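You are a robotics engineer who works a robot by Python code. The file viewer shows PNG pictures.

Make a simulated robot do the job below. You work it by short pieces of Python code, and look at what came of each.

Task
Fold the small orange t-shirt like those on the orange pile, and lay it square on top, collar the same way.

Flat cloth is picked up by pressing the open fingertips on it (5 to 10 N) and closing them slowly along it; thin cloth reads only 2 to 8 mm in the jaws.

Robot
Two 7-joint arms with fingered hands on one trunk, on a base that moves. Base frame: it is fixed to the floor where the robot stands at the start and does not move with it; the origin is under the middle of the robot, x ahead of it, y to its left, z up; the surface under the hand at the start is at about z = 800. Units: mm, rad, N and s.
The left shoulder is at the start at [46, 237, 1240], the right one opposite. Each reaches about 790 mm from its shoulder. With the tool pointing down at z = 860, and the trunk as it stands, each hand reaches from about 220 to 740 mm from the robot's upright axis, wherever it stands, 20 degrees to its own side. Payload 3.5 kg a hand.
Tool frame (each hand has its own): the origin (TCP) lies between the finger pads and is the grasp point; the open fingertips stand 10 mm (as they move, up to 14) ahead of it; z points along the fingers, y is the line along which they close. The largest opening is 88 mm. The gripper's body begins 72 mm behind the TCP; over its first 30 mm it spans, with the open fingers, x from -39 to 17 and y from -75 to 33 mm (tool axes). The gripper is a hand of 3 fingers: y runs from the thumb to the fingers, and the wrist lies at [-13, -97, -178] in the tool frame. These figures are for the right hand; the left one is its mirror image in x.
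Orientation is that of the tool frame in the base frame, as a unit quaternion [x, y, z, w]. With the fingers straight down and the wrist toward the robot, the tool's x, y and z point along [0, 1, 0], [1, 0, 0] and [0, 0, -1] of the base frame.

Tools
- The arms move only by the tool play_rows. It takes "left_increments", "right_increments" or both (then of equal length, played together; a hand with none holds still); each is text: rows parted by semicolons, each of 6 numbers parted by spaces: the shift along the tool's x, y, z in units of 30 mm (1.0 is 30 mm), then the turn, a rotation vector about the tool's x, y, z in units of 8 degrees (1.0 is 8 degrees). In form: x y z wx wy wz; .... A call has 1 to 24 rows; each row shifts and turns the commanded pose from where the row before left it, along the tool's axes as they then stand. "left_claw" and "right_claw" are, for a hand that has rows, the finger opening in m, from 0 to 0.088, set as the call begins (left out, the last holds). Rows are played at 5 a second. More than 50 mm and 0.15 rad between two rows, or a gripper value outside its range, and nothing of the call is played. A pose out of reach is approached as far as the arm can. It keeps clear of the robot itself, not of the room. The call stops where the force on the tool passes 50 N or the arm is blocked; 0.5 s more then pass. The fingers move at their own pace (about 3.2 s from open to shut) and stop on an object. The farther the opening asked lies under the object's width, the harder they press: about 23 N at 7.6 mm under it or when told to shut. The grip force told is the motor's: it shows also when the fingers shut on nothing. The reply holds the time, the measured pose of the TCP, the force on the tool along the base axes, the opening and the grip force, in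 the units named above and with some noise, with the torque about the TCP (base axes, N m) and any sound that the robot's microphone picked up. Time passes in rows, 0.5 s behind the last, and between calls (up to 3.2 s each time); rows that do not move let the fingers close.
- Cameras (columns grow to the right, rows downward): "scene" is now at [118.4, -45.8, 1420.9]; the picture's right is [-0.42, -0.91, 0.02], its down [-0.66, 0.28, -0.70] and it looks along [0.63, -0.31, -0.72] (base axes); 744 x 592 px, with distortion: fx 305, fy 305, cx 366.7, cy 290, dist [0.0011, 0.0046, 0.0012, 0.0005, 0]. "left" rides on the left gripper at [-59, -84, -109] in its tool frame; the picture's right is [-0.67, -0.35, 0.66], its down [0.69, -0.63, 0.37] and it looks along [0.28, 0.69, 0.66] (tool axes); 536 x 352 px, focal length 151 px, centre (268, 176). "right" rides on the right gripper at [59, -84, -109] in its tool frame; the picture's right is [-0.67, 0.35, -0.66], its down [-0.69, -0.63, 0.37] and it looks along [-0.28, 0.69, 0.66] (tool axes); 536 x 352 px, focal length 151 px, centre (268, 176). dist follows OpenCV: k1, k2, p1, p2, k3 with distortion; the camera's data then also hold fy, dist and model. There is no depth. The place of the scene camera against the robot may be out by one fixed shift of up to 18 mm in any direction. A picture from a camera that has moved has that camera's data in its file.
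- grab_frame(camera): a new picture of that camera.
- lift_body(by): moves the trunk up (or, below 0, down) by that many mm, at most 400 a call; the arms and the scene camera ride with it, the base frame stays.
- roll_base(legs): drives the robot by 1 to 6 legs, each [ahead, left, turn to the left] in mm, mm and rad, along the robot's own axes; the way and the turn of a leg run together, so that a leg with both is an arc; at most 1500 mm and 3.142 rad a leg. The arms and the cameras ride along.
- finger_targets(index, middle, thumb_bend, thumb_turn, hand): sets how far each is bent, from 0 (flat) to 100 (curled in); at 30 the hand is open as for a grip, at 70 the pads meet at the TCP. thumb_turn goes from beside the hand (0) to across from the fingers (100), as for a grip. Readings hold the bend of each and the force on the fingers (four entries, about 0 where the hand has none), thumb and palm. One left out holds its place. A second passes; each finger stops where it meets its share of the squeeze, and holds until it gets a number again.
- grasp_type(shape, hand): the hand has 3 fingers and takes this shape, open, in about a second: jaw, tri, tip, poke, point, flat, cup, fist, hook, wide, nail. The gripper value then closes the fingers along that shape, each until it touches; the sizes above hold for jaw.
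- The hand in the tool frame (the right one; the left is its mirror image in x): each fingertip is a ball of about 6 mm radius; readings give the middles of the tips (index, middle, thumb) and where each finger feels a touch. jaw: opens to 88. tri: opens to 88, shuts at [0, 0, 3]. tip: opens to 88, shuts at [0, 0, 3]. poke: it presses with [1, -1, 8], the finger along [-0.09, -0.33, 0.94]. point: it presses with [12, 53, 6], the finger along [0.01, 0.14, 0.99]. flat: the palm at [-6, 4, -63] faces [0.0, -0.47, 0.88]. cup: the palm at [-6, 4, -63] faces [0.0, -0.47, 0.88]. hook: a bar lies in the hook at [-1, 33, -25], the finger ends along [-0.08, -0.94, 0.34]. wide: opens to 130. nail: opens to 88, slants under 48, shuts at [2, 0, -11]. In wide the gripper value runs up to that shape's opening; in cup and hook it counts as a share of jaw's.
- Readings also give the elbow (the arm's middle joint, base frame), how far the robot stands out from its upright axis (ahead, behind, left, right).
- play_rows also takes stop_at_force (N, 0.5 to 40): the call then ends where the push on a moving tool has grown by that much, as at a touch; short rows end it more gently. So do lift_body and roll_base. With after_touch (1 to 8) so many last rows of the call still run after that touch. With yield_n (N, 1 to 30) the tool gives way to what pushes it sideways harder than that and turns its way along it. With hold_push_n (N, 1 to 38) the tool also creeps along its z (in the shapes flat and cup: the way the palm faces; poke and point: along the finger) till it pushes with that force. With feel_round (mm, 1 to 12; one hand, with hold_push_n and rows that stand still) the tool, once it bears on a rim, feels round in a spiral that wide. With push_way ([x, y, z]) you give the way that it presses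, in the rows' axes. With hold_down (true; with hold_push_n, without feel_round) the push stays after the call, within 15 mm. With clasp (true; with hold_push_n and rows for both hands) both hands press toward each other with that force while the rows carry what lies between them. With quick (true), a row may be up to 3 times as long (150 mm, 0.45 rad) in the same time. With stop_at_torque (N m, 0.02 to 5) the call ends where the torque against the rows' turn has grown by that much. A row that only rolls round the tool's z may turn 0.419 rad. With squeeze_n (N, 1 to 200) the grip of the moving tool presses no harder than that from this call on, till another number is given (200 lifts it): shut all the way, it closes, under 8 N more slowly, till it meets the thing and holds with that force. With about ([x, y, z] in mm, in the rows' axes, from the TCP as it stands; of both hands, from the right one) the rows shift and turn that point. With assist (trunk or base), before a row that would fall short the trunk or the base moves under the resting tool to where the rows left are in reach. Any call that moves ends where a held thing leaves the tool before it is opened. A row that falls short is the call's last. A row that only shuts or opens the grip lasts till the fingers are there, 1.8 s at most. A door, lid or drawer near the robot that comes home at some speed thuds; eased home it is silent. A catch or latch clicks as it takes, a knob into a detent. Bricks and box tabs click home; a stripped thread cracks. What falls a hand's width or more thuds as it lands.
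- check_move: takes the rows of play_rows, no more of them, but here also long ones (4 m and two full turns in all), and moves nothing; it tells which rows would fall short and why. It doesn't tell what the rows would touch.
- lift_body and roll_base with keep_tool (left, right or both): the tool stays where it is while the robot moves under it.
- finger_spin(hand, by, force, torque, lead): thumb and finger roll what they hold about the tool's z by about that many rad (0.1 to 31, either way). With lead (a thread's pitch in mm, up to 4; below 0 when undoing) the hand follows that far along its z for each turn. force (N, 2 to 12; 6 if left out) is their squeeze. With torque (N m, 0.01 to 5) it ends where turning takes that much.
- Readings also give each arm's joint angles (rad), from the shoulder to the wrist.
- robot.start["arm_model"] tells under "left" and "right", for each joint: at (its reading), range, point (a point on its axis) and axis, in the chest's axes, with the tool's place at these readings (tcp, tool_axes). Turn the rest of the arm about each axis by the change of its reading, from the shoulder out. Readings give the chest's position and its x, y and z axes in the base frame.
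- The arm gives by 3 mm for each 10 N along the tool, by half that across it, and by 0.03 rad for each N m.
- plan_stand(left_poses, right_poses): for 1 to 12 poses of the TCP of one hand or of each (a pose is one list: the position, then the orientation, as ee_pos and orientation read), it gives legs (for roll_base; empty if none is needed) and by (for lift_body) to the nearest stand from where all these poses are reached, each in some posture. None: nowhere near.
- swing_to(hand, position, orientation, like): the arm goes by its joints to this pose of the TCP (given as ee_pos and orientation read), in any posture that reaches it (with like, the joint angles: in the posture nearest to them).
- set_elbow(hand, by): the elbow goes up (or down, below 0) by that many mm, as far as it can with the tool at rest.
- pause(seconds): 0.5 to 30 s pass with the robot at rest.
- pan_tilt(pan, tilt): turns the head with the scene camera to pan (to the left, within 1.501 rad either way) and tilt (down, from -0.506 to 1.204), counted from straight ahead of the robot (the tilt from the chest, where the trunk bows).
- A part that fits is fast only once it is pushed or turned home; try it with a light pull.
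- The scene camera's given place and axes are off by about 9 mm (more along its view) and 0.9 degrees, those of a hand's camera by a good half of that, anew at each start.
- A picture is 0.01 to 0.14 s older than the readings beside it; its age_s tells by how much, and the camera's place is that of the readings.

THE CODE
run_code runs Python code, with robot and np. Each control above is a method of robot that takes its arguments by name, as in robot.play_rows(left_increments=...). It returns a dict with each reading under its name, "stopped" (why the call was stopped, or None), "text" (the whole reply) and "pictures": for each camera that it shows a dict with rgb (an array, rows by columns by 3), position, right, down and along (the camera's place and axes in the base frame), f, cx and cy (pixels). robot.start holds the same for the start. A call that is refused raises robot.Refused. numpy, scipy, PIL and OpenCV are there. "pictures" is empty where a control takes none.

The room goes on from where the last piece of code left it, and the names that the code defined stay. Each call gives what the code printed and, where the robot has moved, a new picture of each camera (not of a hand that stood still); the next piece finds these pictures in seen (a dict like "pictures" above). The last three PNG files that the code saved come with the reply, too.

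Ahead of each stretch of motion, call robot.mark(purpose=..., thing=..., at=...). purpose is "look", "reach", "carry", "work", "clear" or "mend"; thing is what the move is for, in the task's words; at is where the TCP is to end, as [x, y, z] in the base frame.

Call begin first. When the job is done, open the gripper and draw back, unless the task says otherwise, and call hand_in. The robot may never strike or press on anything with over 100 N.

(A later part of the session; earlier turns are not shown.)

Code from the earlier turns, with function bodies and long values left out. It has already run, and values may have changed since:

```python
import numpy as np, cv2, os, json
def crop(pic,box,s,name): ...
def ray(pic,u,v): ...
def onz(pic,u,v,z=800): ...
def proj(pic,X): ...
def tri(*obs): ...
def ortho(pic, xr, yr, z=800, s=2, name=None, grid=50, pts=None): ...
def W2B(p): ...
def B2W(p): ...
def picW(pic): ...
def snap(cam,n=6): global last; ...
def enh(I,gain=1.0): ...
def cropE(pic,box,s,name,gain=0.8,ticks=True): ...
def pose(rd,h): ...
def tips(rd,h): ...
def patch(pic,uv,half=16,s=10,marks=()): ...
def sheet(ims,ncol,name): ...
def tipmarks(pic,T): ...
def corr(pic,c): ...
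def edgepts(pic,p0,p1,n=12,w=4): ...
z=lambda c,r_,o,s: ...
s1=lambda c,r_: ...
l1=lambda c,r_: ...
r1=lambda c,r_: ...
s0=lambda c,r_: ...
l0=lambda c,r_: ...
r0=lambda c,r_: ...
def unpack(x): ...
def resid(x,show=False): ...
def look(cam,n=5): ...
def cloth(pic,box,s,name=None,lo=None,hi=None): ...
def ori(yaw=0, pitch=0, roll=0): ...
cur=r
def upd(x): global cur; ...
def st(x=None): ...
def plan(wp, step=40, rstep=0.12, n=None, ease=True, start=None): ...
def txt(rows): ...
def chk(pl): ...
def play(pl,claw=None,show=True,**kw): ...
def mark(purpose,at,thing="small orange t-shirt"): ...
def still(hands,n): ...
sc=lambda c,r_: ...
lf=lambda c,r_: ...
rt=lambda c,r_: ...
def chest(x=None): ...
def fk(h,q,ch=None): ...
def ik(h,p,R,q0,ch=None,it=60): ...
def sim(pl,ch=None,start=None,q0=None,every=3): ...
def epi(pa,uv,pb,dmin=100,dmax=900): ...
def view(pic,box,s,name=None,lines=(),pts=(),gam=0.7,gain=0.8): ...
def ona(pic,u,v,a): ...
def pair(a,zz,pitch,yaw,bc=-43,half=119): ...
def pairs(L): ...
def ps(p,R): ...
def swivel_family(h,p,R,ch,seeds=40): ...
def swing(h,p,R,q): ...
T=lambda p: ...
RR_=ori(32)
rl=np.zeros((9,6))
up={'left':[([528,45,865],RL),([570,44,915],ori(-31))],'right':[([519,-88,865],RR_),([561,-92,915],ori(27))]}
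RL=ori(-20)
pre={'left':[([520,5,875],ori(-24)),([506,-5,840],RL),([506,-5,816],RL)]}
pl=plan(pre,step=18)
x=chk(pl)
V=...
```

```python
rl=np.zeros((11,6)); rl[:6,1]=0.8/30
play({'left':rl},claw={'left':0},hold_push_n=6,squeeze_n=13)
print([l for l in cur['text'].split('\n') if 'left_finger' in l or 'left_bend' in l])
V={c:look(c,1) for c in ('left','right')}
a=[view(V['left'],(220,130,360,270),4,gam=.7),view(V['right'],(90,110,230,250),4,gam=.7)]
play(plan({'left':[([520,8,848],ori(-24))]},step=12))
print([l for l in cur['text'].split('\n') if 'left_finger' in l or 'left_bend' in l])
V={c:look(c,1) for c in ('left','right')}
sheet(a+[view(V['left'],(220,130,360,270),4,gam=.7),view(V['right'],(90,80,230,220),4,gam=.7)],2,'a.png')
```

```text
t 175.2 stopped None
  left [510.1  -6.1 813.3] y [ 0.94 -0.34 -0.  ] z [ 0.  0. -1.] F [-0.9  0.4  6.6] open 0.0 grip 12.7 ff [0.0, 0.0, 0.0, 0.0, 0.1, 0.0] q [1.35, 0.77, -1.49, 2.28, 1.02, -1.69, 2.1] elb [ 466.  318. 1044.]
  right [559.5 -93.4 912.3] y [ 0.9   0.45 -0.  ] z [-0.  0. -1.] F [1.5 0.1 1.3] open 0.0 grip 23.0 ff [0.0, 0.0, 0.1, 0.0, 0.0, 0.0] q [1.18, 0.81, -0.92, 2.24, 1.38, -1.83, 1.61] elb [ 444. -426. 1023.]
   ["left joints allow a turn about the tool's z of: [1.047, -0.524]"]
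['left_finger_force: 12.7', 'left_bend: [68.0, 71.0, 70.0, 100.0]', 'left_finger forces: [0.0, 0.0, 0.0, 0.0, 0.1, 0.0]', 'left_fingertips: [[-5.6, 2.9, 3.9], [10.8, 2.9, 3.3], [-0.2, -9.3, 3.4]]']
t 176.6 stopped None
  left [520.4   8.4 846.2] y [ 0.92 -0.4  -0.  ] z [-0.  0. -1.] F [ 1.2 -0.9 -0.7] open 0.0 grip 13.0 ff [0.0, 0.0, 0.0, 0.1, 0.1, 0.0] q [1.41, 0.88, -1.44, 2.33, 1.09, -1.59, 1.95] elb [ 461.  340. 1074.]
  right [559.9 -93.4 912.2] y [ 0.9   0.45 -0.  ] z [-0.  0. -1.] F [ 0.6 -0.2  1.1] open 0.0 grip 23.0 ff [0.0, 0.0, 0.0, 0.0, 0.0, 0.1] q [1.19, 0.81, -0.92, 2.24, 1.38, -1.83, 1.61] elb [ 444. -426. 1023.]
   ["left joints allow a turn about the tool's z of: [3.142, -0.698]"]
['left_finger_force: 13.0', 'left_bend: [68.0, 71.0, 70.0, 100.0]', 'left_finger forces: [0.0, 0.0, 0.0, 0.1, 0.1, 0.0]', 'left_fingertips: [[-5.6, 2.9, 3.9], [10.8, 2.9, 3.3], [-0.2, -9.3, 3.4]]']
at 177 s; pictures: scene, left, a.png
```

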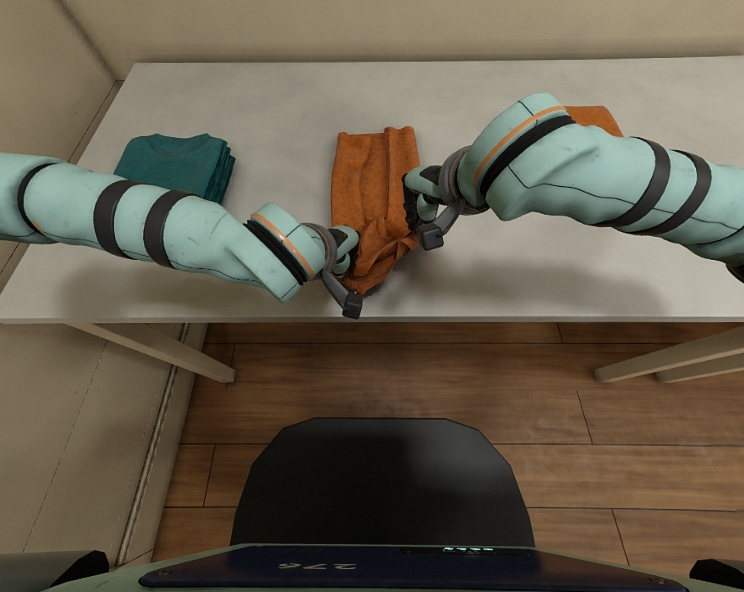

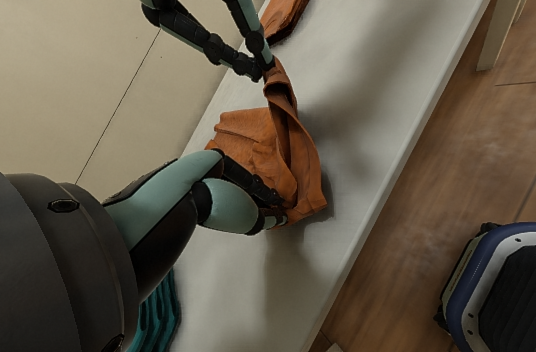

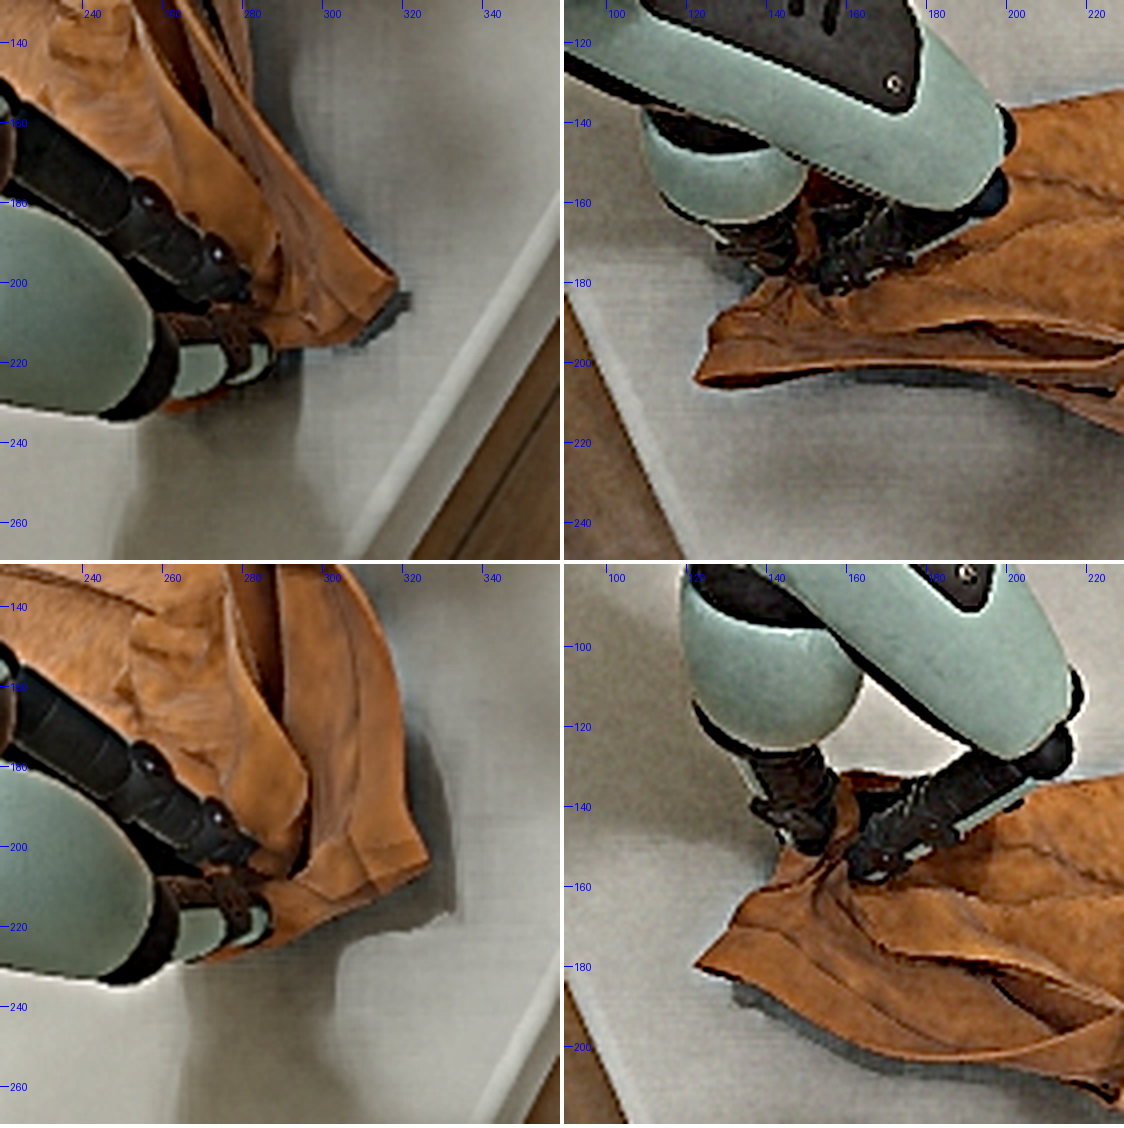

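```python
mark('work',[884,-116,835])
up={'left':[([548,30,895],ori(-27)),([590,35,935],ori(-28)),([630,33,958],ori(-28))],'right':[([560,-93,915],ori(27)),([585,-94,937],ori(25)),([621,-96,958],ori(22))]}
pl=plan(up,step=20); x=chk(pl)
if 'every row is in reach' in x['text']:
    play(pl)
    V={c:look(c,2) for c in ('left','right','scene')}
    view(V['scene'],(290,100,470,300),5,'a.png')
```

```text
10 rows: every row is in reach
left fingertips at the last pose, as now bent (base frame): [[624.0, -86.0, 954.0], [634.0, -74.0, 955.0], [618.0, -74.0, 954.0]]
right fingertips at the last pose, as now bent (base frame): [[594.0, -199.0, 955.0], [600.0, -213.0, 953.0], [585.0, -206.0, 954.0]]
t 179.2 stopped None
  left [629.1  32.1 957.9] y [ 0.88 -0.48  0.  ] z [ 0.  0. -1.] F [ 0.6 -1.3 -0.8] open 0.0 grip 13.1 ff [0.1, 0.1, 0.1, 0.0, 0.1, 0.0] q [1.63, 1.04, -1.28, 2.03, 1.48, -1.31, 1.36] elb [ 451.  361. 1153.]
  right [621.1 -95.9 958.2] y [ 0.93  0.38 -0.  ] z [ 0. -0. -1.] F [0.3 0.7 0.6] open 0.0 grip 23.5 ff [0.0, 0.0, 0.0, 0.0, 0.0, 0.1] q [1.32, 0.8, -0.87, 2.03, 1.49, -1.83, 1.55] elb [ 463. -410. 1058.]
   ["left joints allow a turn about the tool's z of: [2.094, -1.92]", "right joints allow a turn about the tool's z of: [1.92, -2.094]"]
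at 180 s; pictures: scene, right, left, a.png
```

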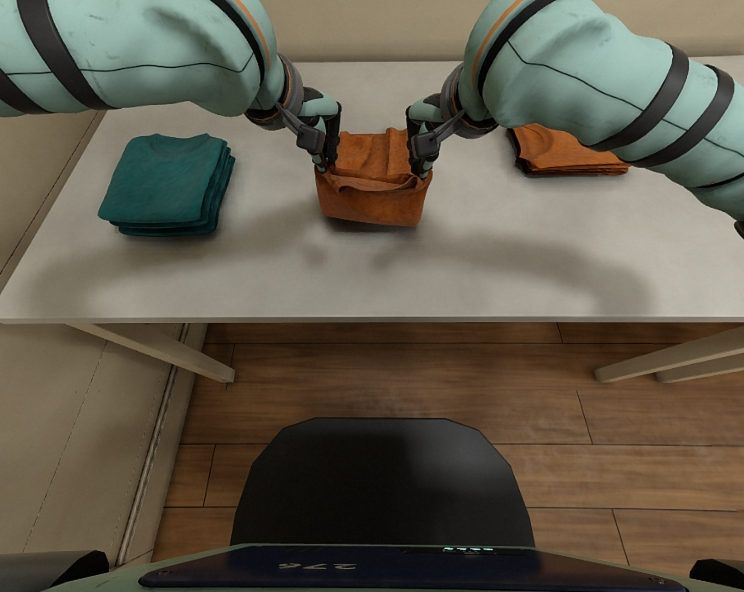

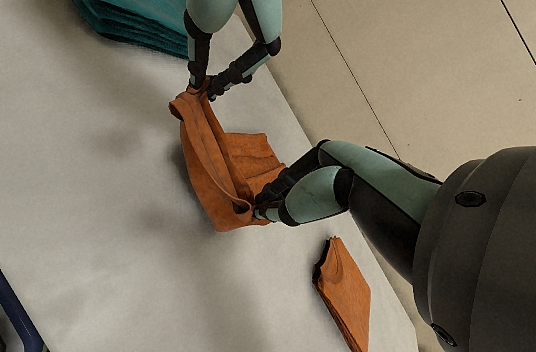

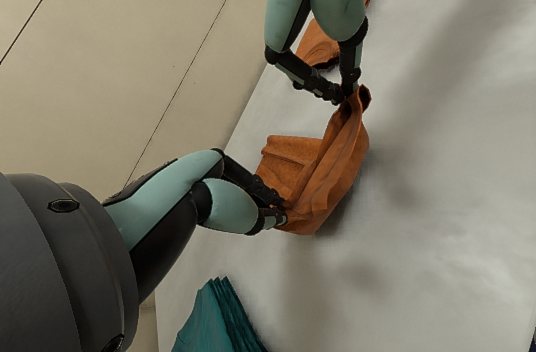

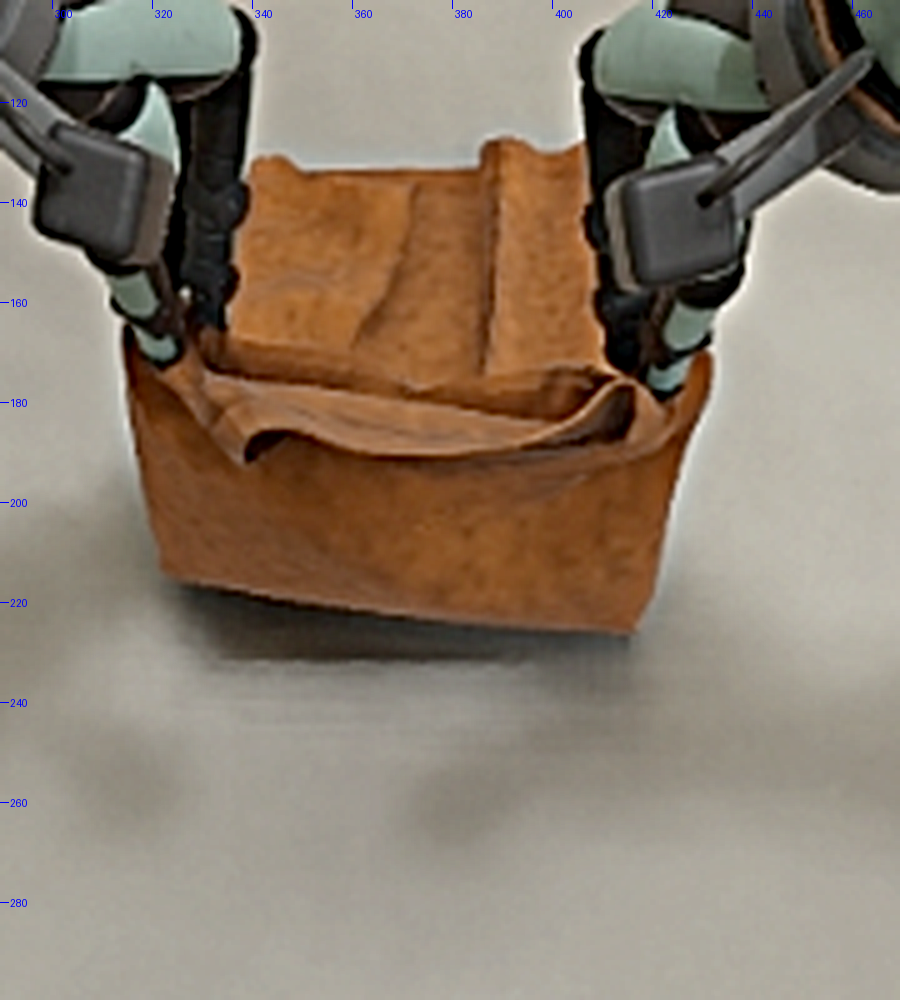

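```python
st()
import inspect
S=look('scene',4); L=look('left',3); Rr=look('right',3)
view(S,(250,60,500,300),4,'s.png')
sheet([enh(L['rgb'],1.0),enh(Rr['rgb'],1.0)],2,'h.png')
```

```text
t 179.2 stopped None
  left [629.1  32.1 957.9] y [ 0.88 -0.48  0.  ] z [ 0.  0. -1.] F [ 0.6 -1.3 -0.8] open 0.0 grip 13.1 ff [0.1, 0.1, 0.1, 0.0, 0.1, 0.0] q [1.63, 1.04, -1.28, 2.03, 1.48, -1.31, 1.36] elb [ 451.  361. 1153.]
  right [621.1 -95.9 958.2] y [ 0.93  0.38 -0.  ] z [ 0. -0. -1.] F [0.3 0.7 0.6] open 0.0 grip 23.5 ff [0.0, 0.0, 0.0, 0.0, 0.0, 0.1] q [1.32, 0.8, -0.87, 2.03, 1.49, -1.83, 1.55] elb [ 463. -410. 1058.]
   ["left joints allow a turn about the tool's z of: [2.094, -1.92]", "right joints allow a turn about the tool's z of: [1.92, -2.094]"]
at 180 s; pictures: s.png, h.png
```

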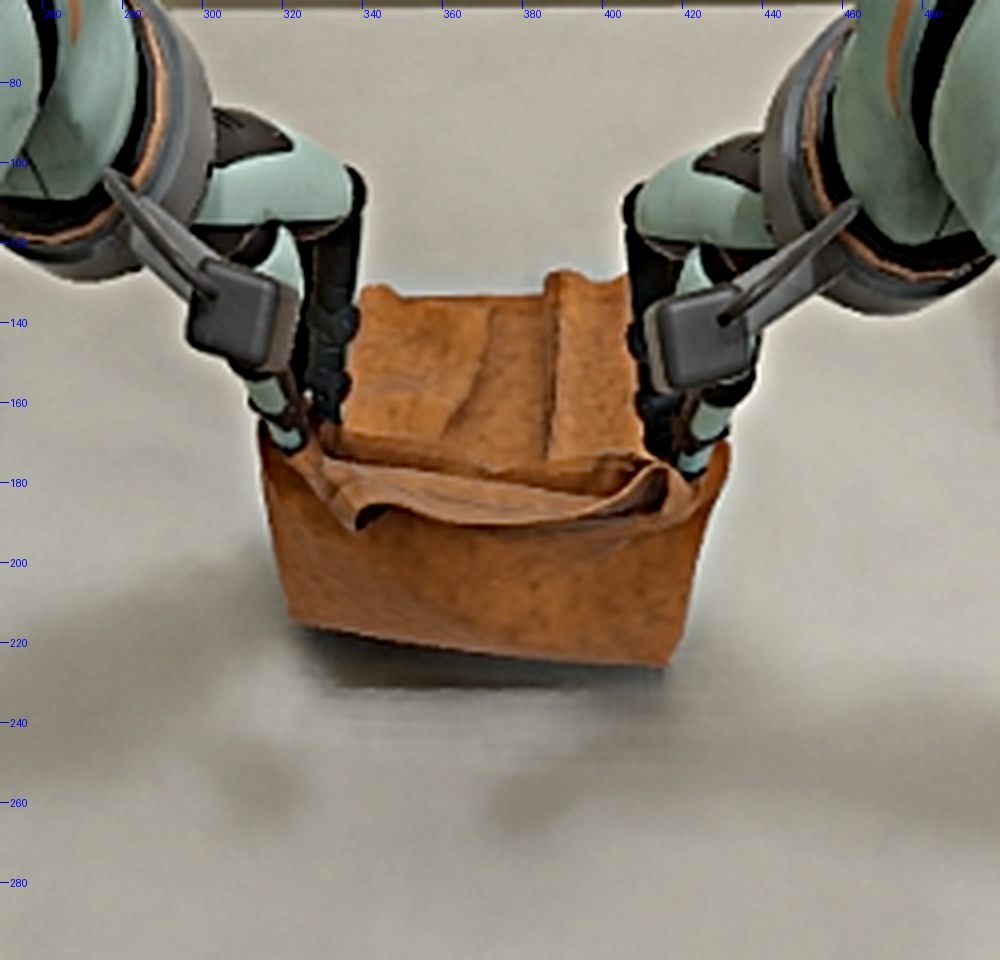

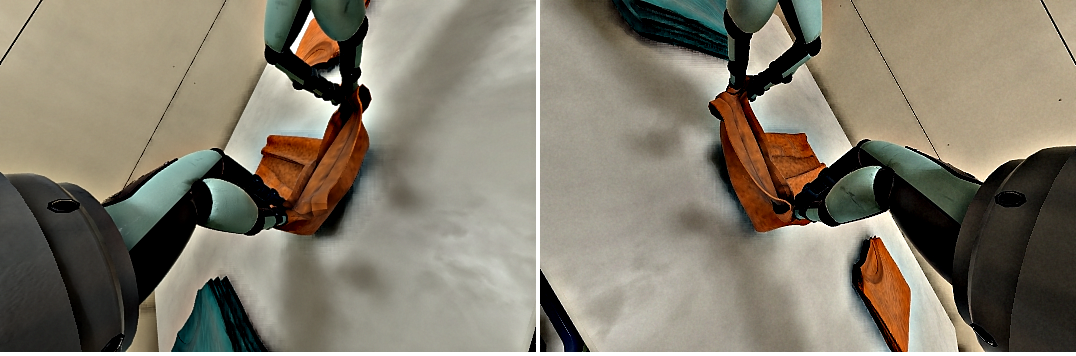

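```python
for n,(u,v) in dict(hemL=(341,132),hemM=(365,133.3),hemM2=(384,133.3),hemR=(388,128),hemR2=(404,129)).items():
    print(n,onz(S,u,v,803).round(0), onz(S,u,v,808).round(0))
for n,(u,v) in dict(fL=(322,215),fR=(416,226)).items():
    for z in (810,820,830,850): print(n,z,onz(S,u,v,z).round(0))
print(S['position'] if 'position' in S else S.keys())
view(L,(230,80,400,250),5,'l.png')
view(Rr,(140,80,310,250),5,'r.png')
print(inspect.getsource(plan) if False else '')
```

```text
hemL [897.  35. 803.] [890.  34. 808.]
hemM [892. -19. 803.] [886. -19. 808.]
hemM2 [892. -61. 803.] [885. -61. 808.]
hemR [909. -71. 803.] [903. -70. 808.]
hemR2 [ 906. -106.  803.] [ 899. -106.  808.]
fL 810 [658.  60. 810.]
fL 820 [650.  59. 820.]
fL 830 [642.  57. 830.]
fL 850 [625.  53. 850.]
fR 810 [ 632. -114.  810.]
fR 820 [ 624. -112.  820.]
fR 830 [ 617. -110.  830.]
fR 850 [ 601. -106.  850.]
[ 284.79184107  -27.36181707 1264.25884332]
at 180 s; pictures: l.png, r.png
```

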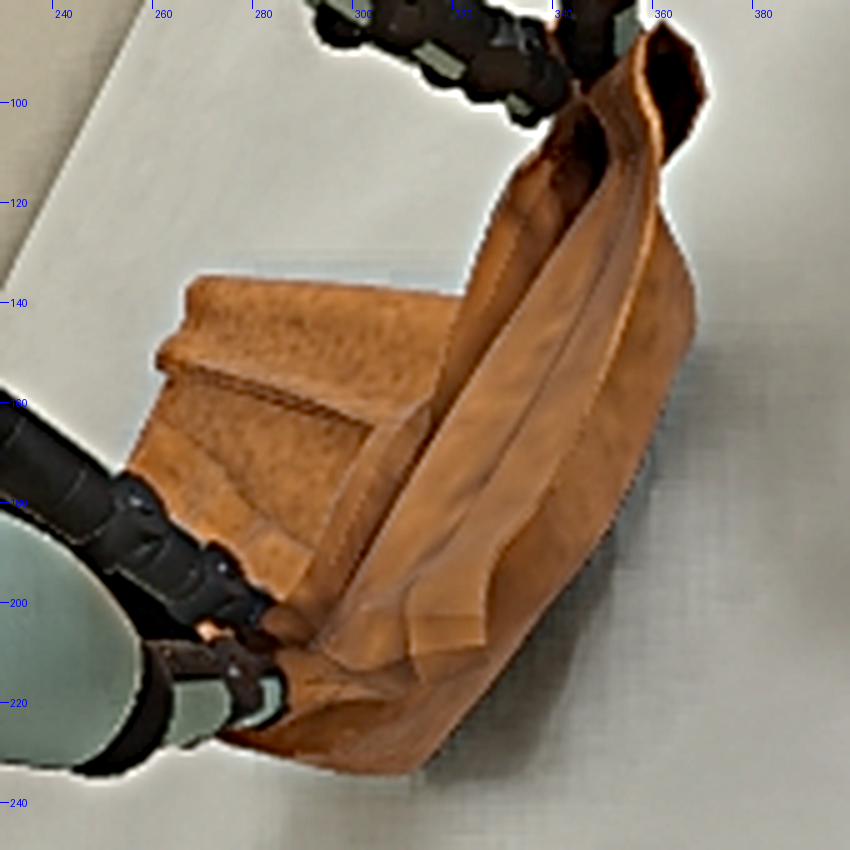

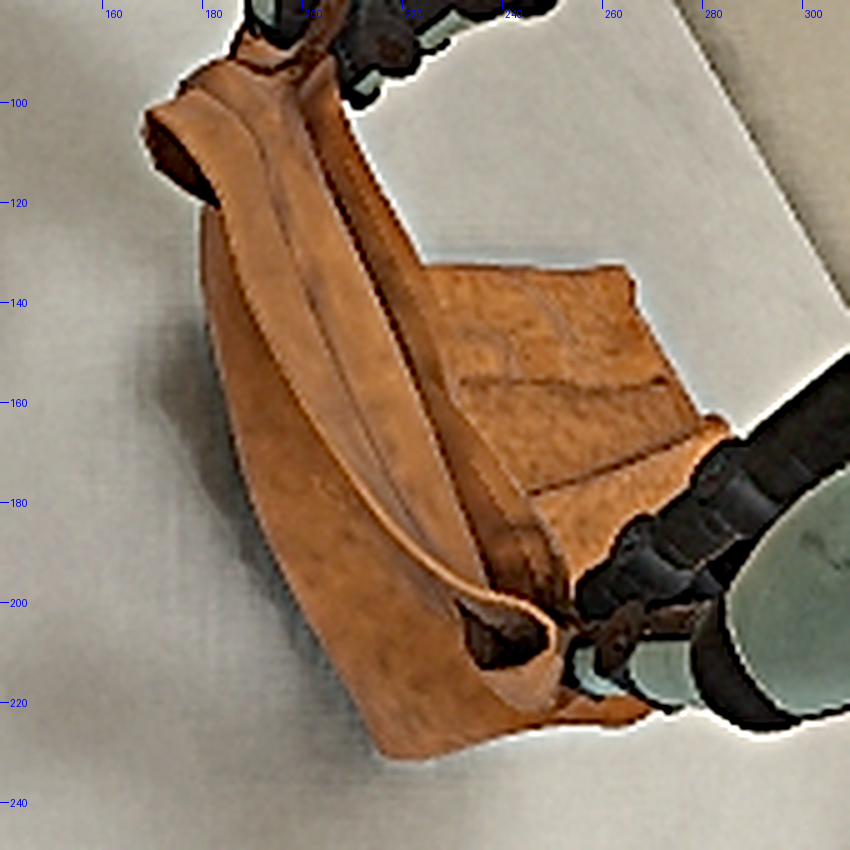

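```python
for n,(u,v) in dict(eL=(315,166),eR=(431,171),npL=(339,191),npR=(415,175)).items():
    for z in (940,955): print(n,z,onz(S,u,v,z).round(0))
print(chest())
print(cur.keys())
import dis
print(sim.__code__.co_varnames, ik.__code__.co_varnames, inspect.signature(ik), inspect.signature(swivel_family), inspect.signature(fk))
print(tri((S,339,191),(Rr,169,103)))
print(tri((S,339,191),(L,326,208)), tri((S,339,191),(L,313,216)))
print(tri((S,414,176),(L,362,85)), tri((S,414,176),(Rr,249,206)))
Image=__import__('PIL.Image').Image
Image.fromarray(S['rgb'].astype(np.uint8)).resize((1488,1184)).save('full.png')
```

```text
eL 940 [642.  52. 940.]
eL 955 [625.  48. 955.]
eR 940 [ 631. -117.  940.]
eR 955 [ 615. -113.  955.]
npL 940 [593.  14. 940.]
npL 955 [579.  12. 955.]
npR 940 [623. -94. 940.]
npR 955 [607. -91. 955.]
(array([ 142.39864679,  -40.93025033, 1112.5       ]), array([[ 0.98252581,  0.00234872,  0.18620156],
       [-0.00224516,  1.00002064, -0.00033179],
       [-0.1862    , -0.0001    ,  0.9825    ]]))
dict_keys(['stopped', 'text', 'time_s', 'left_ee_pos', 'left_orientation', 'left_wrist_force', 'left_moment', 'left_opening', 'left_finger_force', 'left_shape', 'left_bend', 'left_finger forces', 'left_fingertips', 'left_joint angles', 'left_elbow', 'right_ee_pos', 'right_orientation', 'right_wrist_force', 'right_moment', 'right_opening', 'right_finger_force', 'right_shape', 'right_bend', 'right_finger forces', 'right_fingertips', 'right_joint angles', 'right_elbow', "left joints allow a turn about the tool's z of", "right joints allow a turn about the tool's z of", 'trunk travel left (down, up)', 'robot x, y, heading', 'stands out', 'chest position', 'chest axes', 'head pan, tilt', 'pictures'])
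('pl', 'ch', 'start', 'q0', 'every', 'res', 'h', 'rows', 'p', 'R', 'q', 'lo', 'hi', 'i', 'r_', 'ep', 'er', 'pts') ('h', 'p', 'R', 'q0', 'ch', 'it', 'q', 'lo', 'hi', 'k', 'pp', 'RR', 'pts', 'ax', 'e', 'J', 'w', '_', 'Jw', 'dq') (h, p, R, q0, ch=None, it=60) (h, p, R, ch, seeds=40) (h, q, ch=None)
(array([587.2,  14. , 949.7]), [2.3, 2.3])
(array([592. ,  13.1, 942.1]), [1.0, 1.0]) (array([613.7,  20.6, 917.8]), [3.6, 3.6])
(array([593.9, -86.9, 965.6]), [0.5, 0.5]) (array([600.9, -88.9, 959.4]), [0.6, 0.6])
at 180 s; pictures: full.png
```

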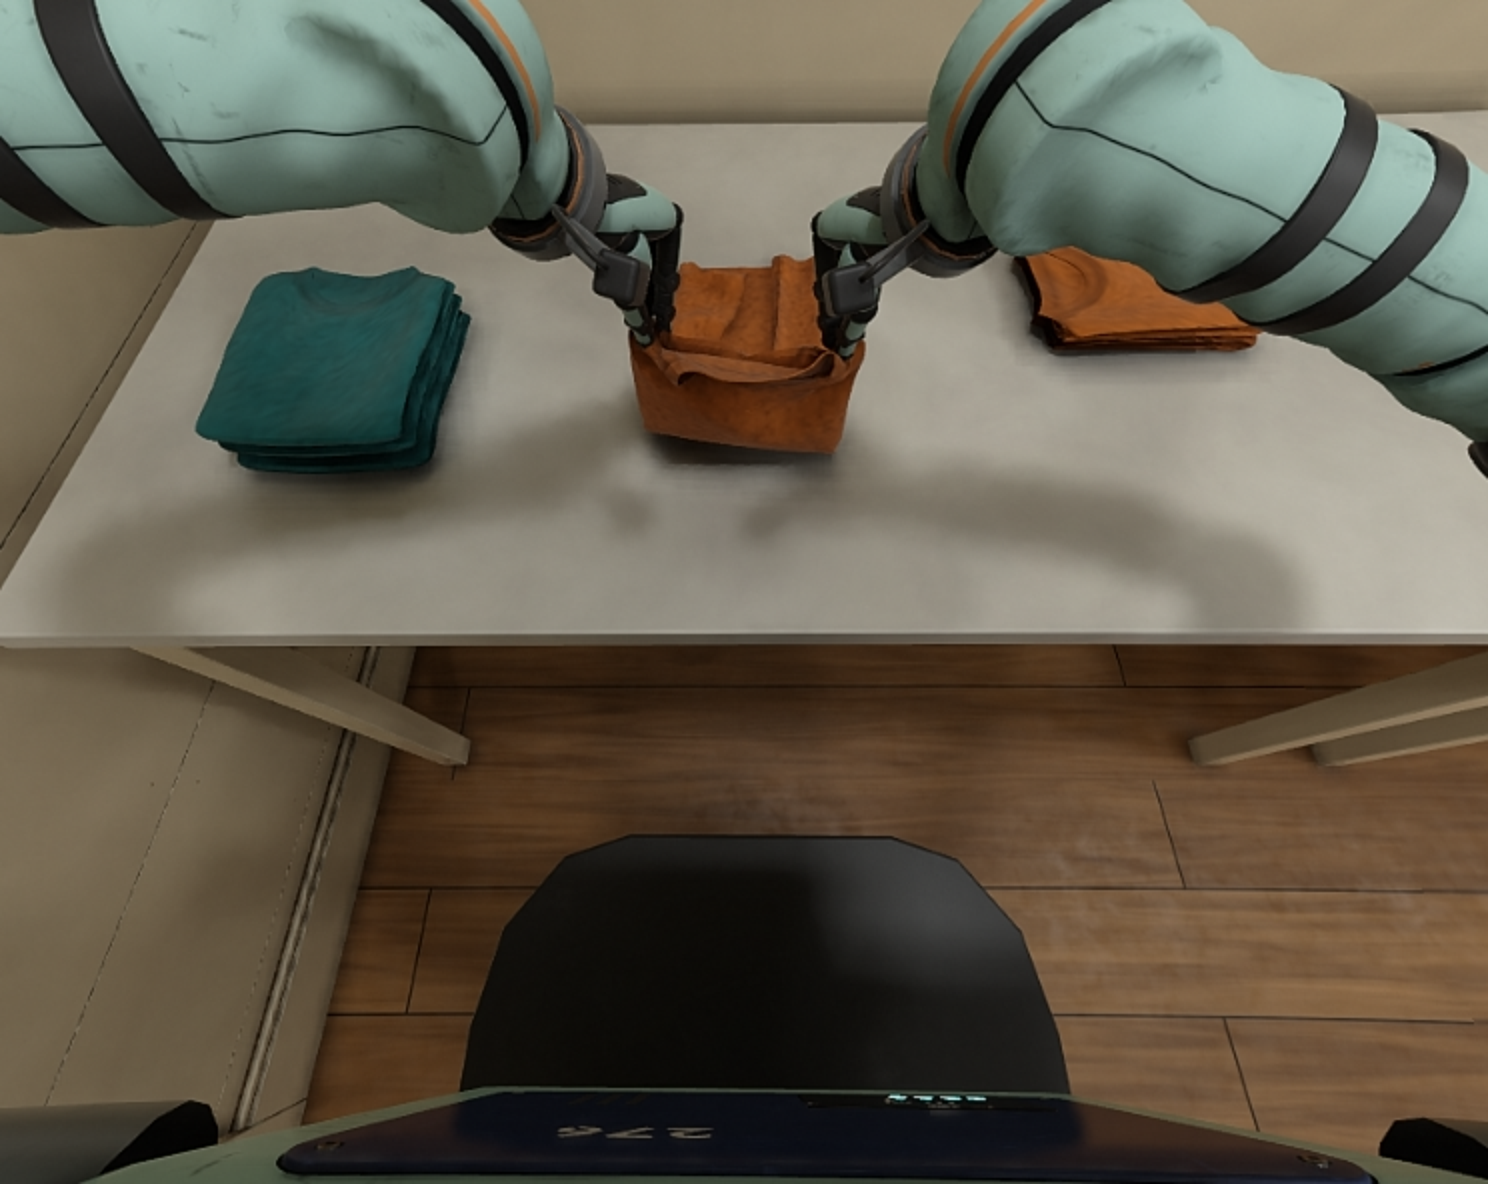

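```python
c0,Rc=chest()
ch=(c0+np.array([105,-6,0]),Rc)
for h,p in (('left',(862,15,838)),('right',(868,-113,838))):
    sg=-1 if h=='left' else 1
    for yaw in (20,25,30,35):
        for pit in (0,-10,-20):
            q0=np.array(cur[h+'_joint angles'])
            r=ik(h,np.array(p,float),ori(sg*yaw,pit),q0,ch)
            print(h,yaw,pit,[np.round(x,2) if not isinstance(x,tuple) else x for x in r[:3]])
```

```text
left 20 0 [array([ 1.47,  0.67, -1.33,  1.34,  1.27, -1.05,  1.1 ]), np.float64(0.0), np.float64(0.0)]
left 20 -10 [array([ 1.54,  0.59, -1.35,  1.14,  1.56, -1.18,  0.94]), np.float64(0.12), np.float64(0.0)]
left 20 -20 [array([ 1.59,  0.46, -1.36,  0.87,  1.81, -1.35,  0.79]), np.float64(0.18), np.float64(0.0)]
left 25 0 [array([ 1.46,  0.68, -1.32,  1.33,  1.32, -1.  ,  0.96]), np.float64(0.01), np.float64(0.0)]
left 25 -10 [array([ 1.53,  0.59, -1.34,  1.13,  1.59, -1.16,  0.82]), np.float64(0.14), np.float64(0.0)]
left 25 -20 [array([ 1.59,  0.46, -1.35,  0.85,  1.83, -1.34,  0.68]), np.float64(0.21), np.float64(0.0)]
left 30 0 [array([ 1.45,  0.69, -1.3 ,  1.31,  1.38, -0.96,  0.8 ]), np.float64(0.01), np.float64(0.0)]
left 30 -10 [array([ 1.52,  0.59, -1.32,  1.11,  1.63, -1.14,  0.68]), np.float64(0.18), np.float64(0.0)]
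left 30 -20 [array([ 1.59,  0.45, -1.34,  0.83,  1.85, -1.33,  0.57]), np.float64(0.26), np.float64(0.0)]
left 35 0 [array([ 1.45,  0.69, -1.29,  1.28,  1.45, -0.93,  0.64]), np.float64(0.03), np.float64(0.0)]
left 35 -10 [array([ 1.52,  0.59, -1.31,  1.09,  1.68, -1.13,  0.55]), np.float64(0.23), np.float64(0.0)]
left 35 -20 [array([ 1.58,  0.44, -1.33,  0.81,  1.88, -1.33,  0.46]), np.float64(0.01), np.float64(0.0)]
right 20 0 [array([ 1.21,  0.53, -0.85,  1.3 ,  1.13, -1.33,  0.92]), np.float64(0.02), np.float64(0.0)]
right 20 -10 [array([ 1.32,  0.47, -0.87,  1.1 ,  1.33, -1.46,  0.86]), np.float64(0.17), np.float64(0.0)]
right 20 -20 [array([ 1.43,  0.36, -0.89,  0.8 ,  1.5 , -1.57,  0.76]), np.float64(0.01), np.float64(0.0)]
right 25 0 [array([ 1.21,  0.54, -0.83,  1.28,  1.18, -1.29,  0.79]), np.float64(0.05), np.float64(0.0)]
right 25 -10 [array([ 1.32,  0.47, -0.86,  1.08,  1.36, -1.44,  0.74]), np.float64(0.01), np.float64(0.0)]
right 25 -20 [array([ 1.44,  0.36, -0.88,  0.79,  1.51, -1.56,  0.66]), np.float64(0.01), np.float64(0.0)]
right 30 0 [array([ 1.21,  0.54, -0.82,  1.26,  1.23, -1.25,  0.66]), np.float64(0.2), np.float64(0.0)]
right 30 -10 [array([ 1.32,  0.47, -0.85,  1.06,  1.4 , -1.42,  0.62]), np.float64(0.02), np.float64(0.0)]
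right 30 -20 [array([ 1.44,  0.35, -0.87,  0.77,  1.54, -1.56,  0.55]), np.float64(0.02), np.float64(0.0)]
right 35 0 [array([ 1.21,  0.54, -0.81,  1.24,  1.3 , -1.23,  0.52]), np.float64(0.02), np.float64(0.0)]
right 35 -10 [array([ 1.32,  0.46, -0.84,  1.04,  1.44, -1.41,  0.5 ]), np.float64(0.07), np.float64(0.0)]
right 35 -20 [array([ 1.44,  0.35, -0.87,  0.75,  1.56, -1.55,  0.44]), np.float64(0.05), np.float64(0.0)]
at 180 s; pictures: none, as the robot has not moved
```

```python
mark('work',(865,-49,840))
upd(robot.roll_base(legs=[[105,-6,0]]))
st(); print(chest()[0], cur['robot x, y, heading'], cur['stands out'])
S=look('scene',4); L=look('left',3); Rr=look('right',3)
view(S,(250,80,500,320),4,'s.png')
view(L,(210,80,400,270),5,'l.png')
view(Rr,(140,80,330,270),5,'r.png')
```

```text
t 181.4 stopped None
  left [734.9  25.7 958.5] y [ 0.88 -0.47  0.  ] z [ 0.  0. -1.] F [-0.3 -1.6  0.1] open 0.0 grip 13.1 ff [0.0, 0.0, 0.0, 0.0, 0.0, 0.0] q [1.63, 1.04, -1.28, 2.03, 1.48, -1.31, 1.36] elb [ 557.  354. 1153.]
  right [ 726.5 -101.8  958.4] y [ 0.93  0.38 -0.  ] z [-0. -0. -1.] F [ 0.1 -0.6  0.6] open 0.0 grip 22.9 ff [0.0, 0.0, 0.0, 0.1, 0.0, 0.0] q [1.33, 0.8, -0.87, 2.03, 1.5, -1.83, 1.55] elb [ 569. -417. 1058.]
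[ 248.06407641  -47.11628163 1112.5       ] [206.6, -84.6, -0.179] [560.0, 260.0, 460.0, 440.0]
at 182 s; pictures: scene, right, left, s.png, l.png, r.png
```

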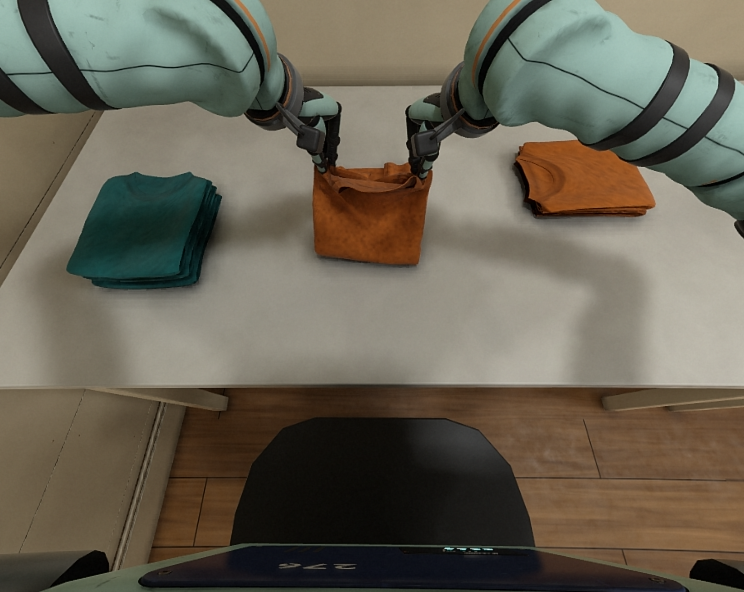

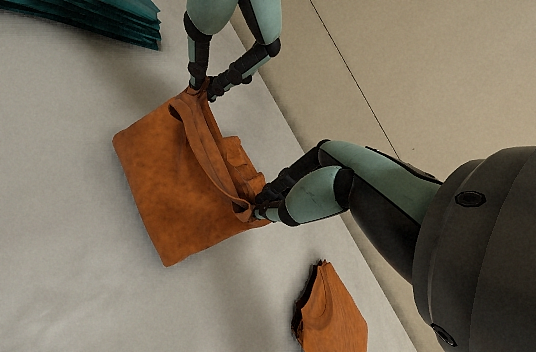

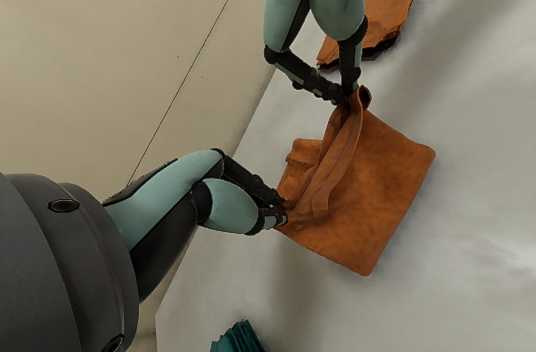

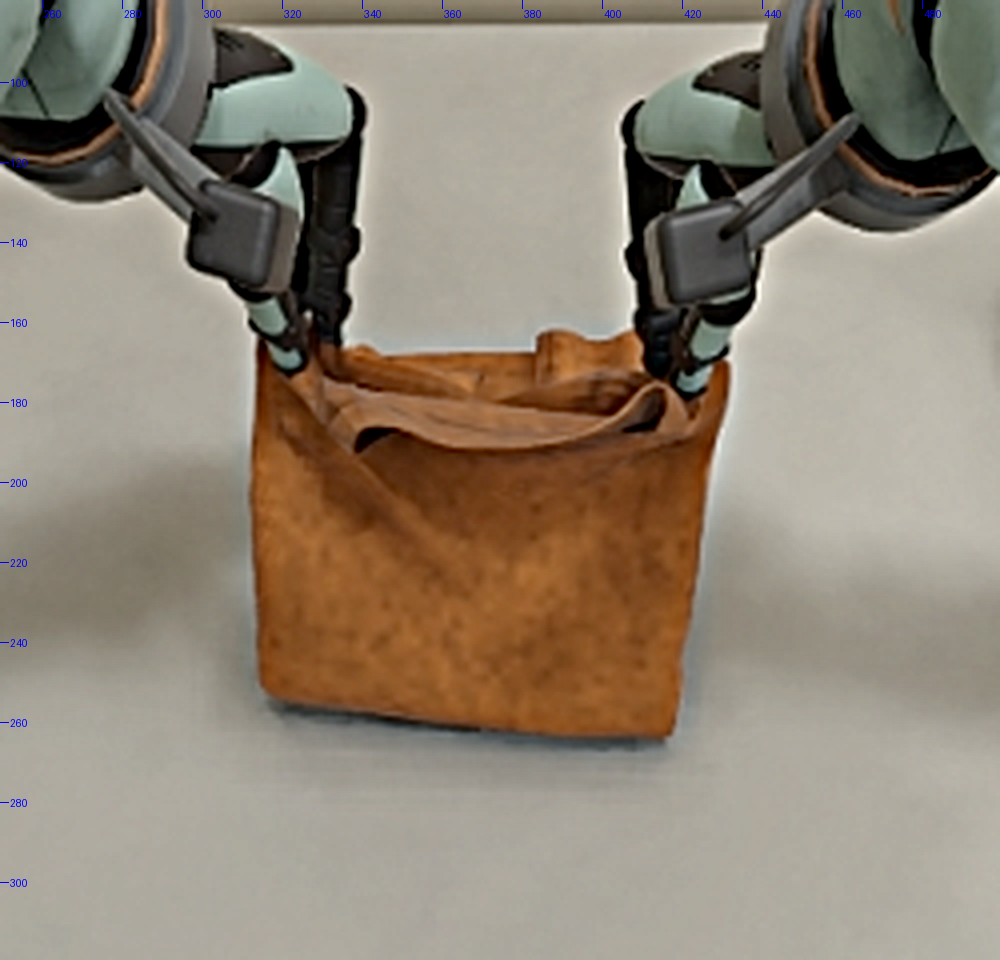

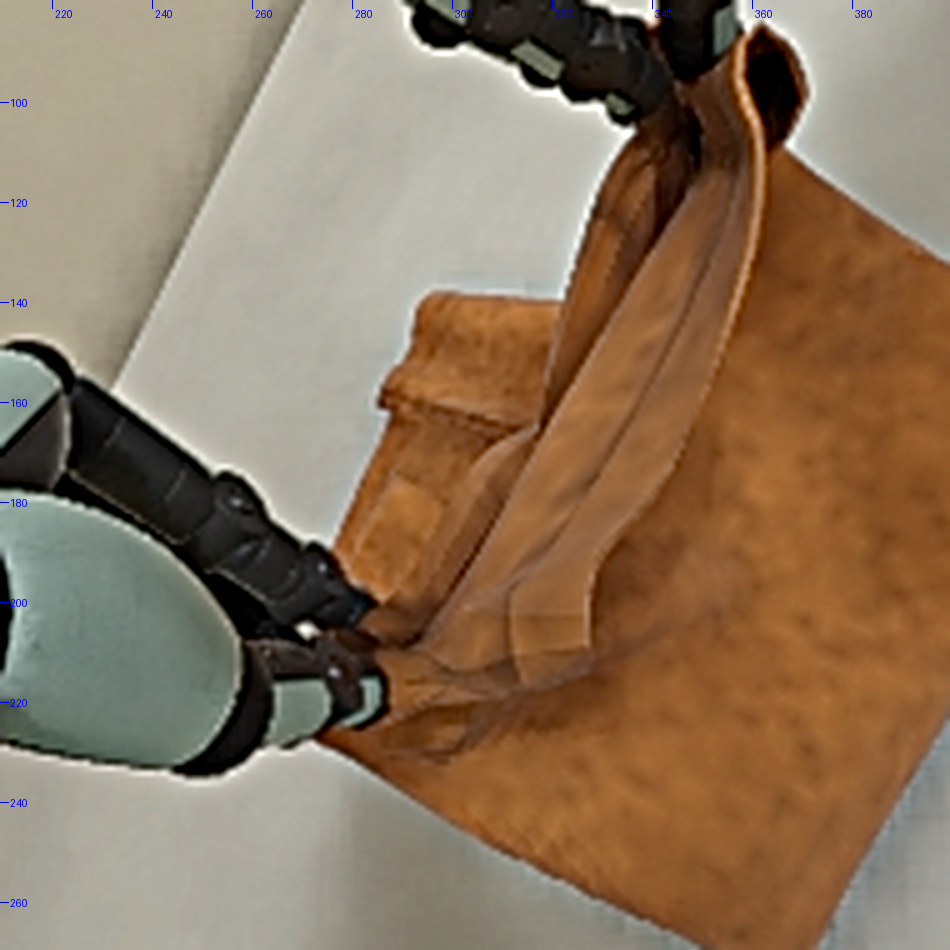

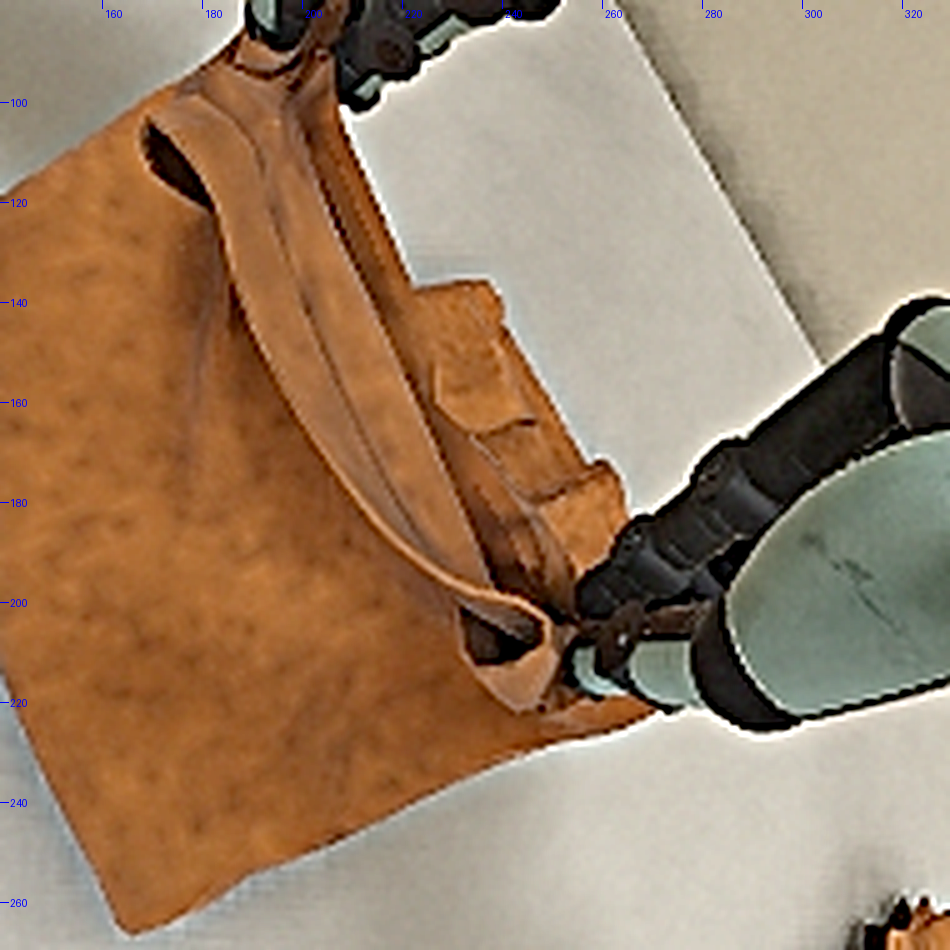

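```python
for n,(u,v) in dict(hemL=(338,166),hemM=(365,168),hemM2=(383,167.5),hemR=(388,162.5),hemR2=(406,163)).items():
    print(n,onz(S,u,v,803).round(0), onz(S,u,v,808).round(0))
for n,(u,v) in dict(fL=(316,253),fR=(417,263)).items():
    for z in (805,815): print(n,z,onz(S,u,v,z).round(0))
print(tri((S,316,253),(L,368,276),(Rr,113,138)), tri((S,417,263),(L,435,152),(Rr,166,266)))
from scipy.spatial.transform import Rotation as Rot
def Rb(deg): return Rot.from_rotvec([0,np.radians(deg),0]).as_matrix()
print(ori(0).round(2))
for th in (20,30,35,40):
    pl=plan({'left':[((790,20,930),Rb(th*0.5)@ori(-27)),((835,17,884),Rb(th*0.9)@ori(-26)),((856,15,850),Rb(th)@ori(-25))],
         'right':[((787,-107,930),Rb(th*0.5)@ori(23)),((836,-110,884),Rb(th*0.9)@ori(24)),((860,-112,850),Rb(th)@ori(25))]},step=20)
    r=chk(pl); print(th, r['text'][:400] if isinstance(r,dict) else r)
```

```text
hemL [898.  30. 803.] [893.  30. 808.]
hemM [892. -26. 803.] [887. -26. 808.]
hemM2 [893. -63. 803.] [888. -63. 808.]
hemR [907. -74. 803.] [902. -74. 808.]
hemR2 [ 906. -112.  803.] [ 900. -111.  808.]
fL 805 [683.  60. 805.]
fL 815 [677.  58. 815.]
fR 805 [ 662. -117.  805.]
fR 815 [ 656. -116.  815.]
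(array([674.7,  57.6, 820.8]), [1.3, 1.0, 2.3]) (array([ 658.7, -117.1,  812.8]), [1.5, 1.3, 1.3])
[[ 0.  1.  0.]
 [ 1.  0.  0.]
 [ 0.  0. -1.]]
10 rows: every row is in reach
left fingertips at the last pose, as now bent (base frame): [[843.0, -143.0, 847.0], [852.0, -130.0, 845.0], [838.0, -132.0, 849.0]]
right fingertips at the last pose, as now bent (base frame): [[825.0, -258.0, 848.0], [830.0, -271.0, 843.0], [817.0, -265.0, 850.0]]
20 every row is in reach
left fingertips at the last pose, as now bent (base frame): [[843.0, -143.0, 847.0], [852.0, -130.0, 845.0], [838.0, -132.0, 849.0]]
right fingertips at the last pose, as now bent (base frame): [[825.0, -258.0, 848.0], [830.0, -271.0, 843.0], [817.0, -265.0, 850.0]]
10 rows: every row is in reach
left fingertips at the last pose, as now bent (base frame): [[842.0, -143.0, 847.0], [851.0, -130.0, 844.0], [838.0, -132.0, 850.0]]
right fingertips at the last pose, as now bent (base frame): [[825.0, -257.0, 849.0], [829.0, -271.0, 843.0], [817.0, -265.0, 851.0]]
30 every row is in reach
left fingertips at the last pose, as now bent (base frame): [[842.0, -143.0, 847.0], [851.0, -130.0, 844.0], [838.0, -132.0, 850.0]]
right fingertips at the last pose, as now bent (base frame): [[825.0, -257.0, 849.0], [829.0, -271.0, 843.0], [817.0, -265.0, 851.0]]
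10 rows: left hand would fall short: row 10 (row 10: the arm is stretched; short by 10.0 mm and 0.017 rad; the last pose is in reach with the trunk moved by -150.0 mm; with assist the robot looks for a place from which the rows are in reach)
right hand would fall short: row 9, 10 (row 9: the arm is stretched; short by 6.0 mm and 0.017 rad; the last pose is in reach with the trunk moved by -150.0 mm; with assist the robot looks for a place from which the rows are in reach)
left fingertips at the last pose, as now bent (base frame): [[842.0, -143.0, 847.0], [851.0, -130.0, 844.0], [838.0, -132.0, 851.0]]
right fingertips at the last pose, as now bent (base frame): [[824.0, -257.0, 849.0], [828.0, -271.0, 842.0], [817.0, -265.0, 852.0]]
35 left hand would fall short: row 10 (row 10: the arm is stretched; short by 10.0 mm and 0.017 rad; the last pose is in reach with the trunk moved by -150.0 mm; with assist the robot looks for a place from which the rows are in reach)
right hand would fall short: row 9, 10 (row 9: the arm is stretched; short by 6.0 mm and 0.017 rad; the last pose is in reach with the trunk moved by -150.0 mm; with a
10 rows: left hand would fall short: row 9, 10 (row 9: the arm is stretched; short by 19.0 mm and 0.035 rad; the last pose is in reach with the trunk moved by -150.0 mm; with assist the robot looks for a place from which the rows are in reach)
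right hand would fall short: row 8, 9, 10 (row 8: the arm is stretched; short by 4.0 mm and 0.017 rad; the last pose is in reach with the trunk moved by -100.0 mm; with assist the robot looks for a place from which the rows are in reach)
left fingertips at the last pose, as now bent (base frame): [[842.0, -143.0, 847.0], [850.0, -130.0, 844.0], [838.0, -132.0, 852.0]]
right fingertips at the last pose, as now bent (base frame): [[824.0, -257.0, 849.0], [828.0, -271.0, 842.0], [817.0, -265.0, 853.0]]
40 left hand would fall short: row 9, 10 (row 9: the arm is stretched; short by 19.0 mm and 0.035 rad; the last pose is in reach with the trunk moved by -150.0 mm; with assist the robot looks for a place from which the rows are in reach)
right hand would fall short: row 8, 9, 10 (row 8: the arm is stretched; short by 4.0 mm and 0.017 rad; the last pose is in reach with the trunk moved by -100.0 mm; w
at 182 s; pictures: scene
```

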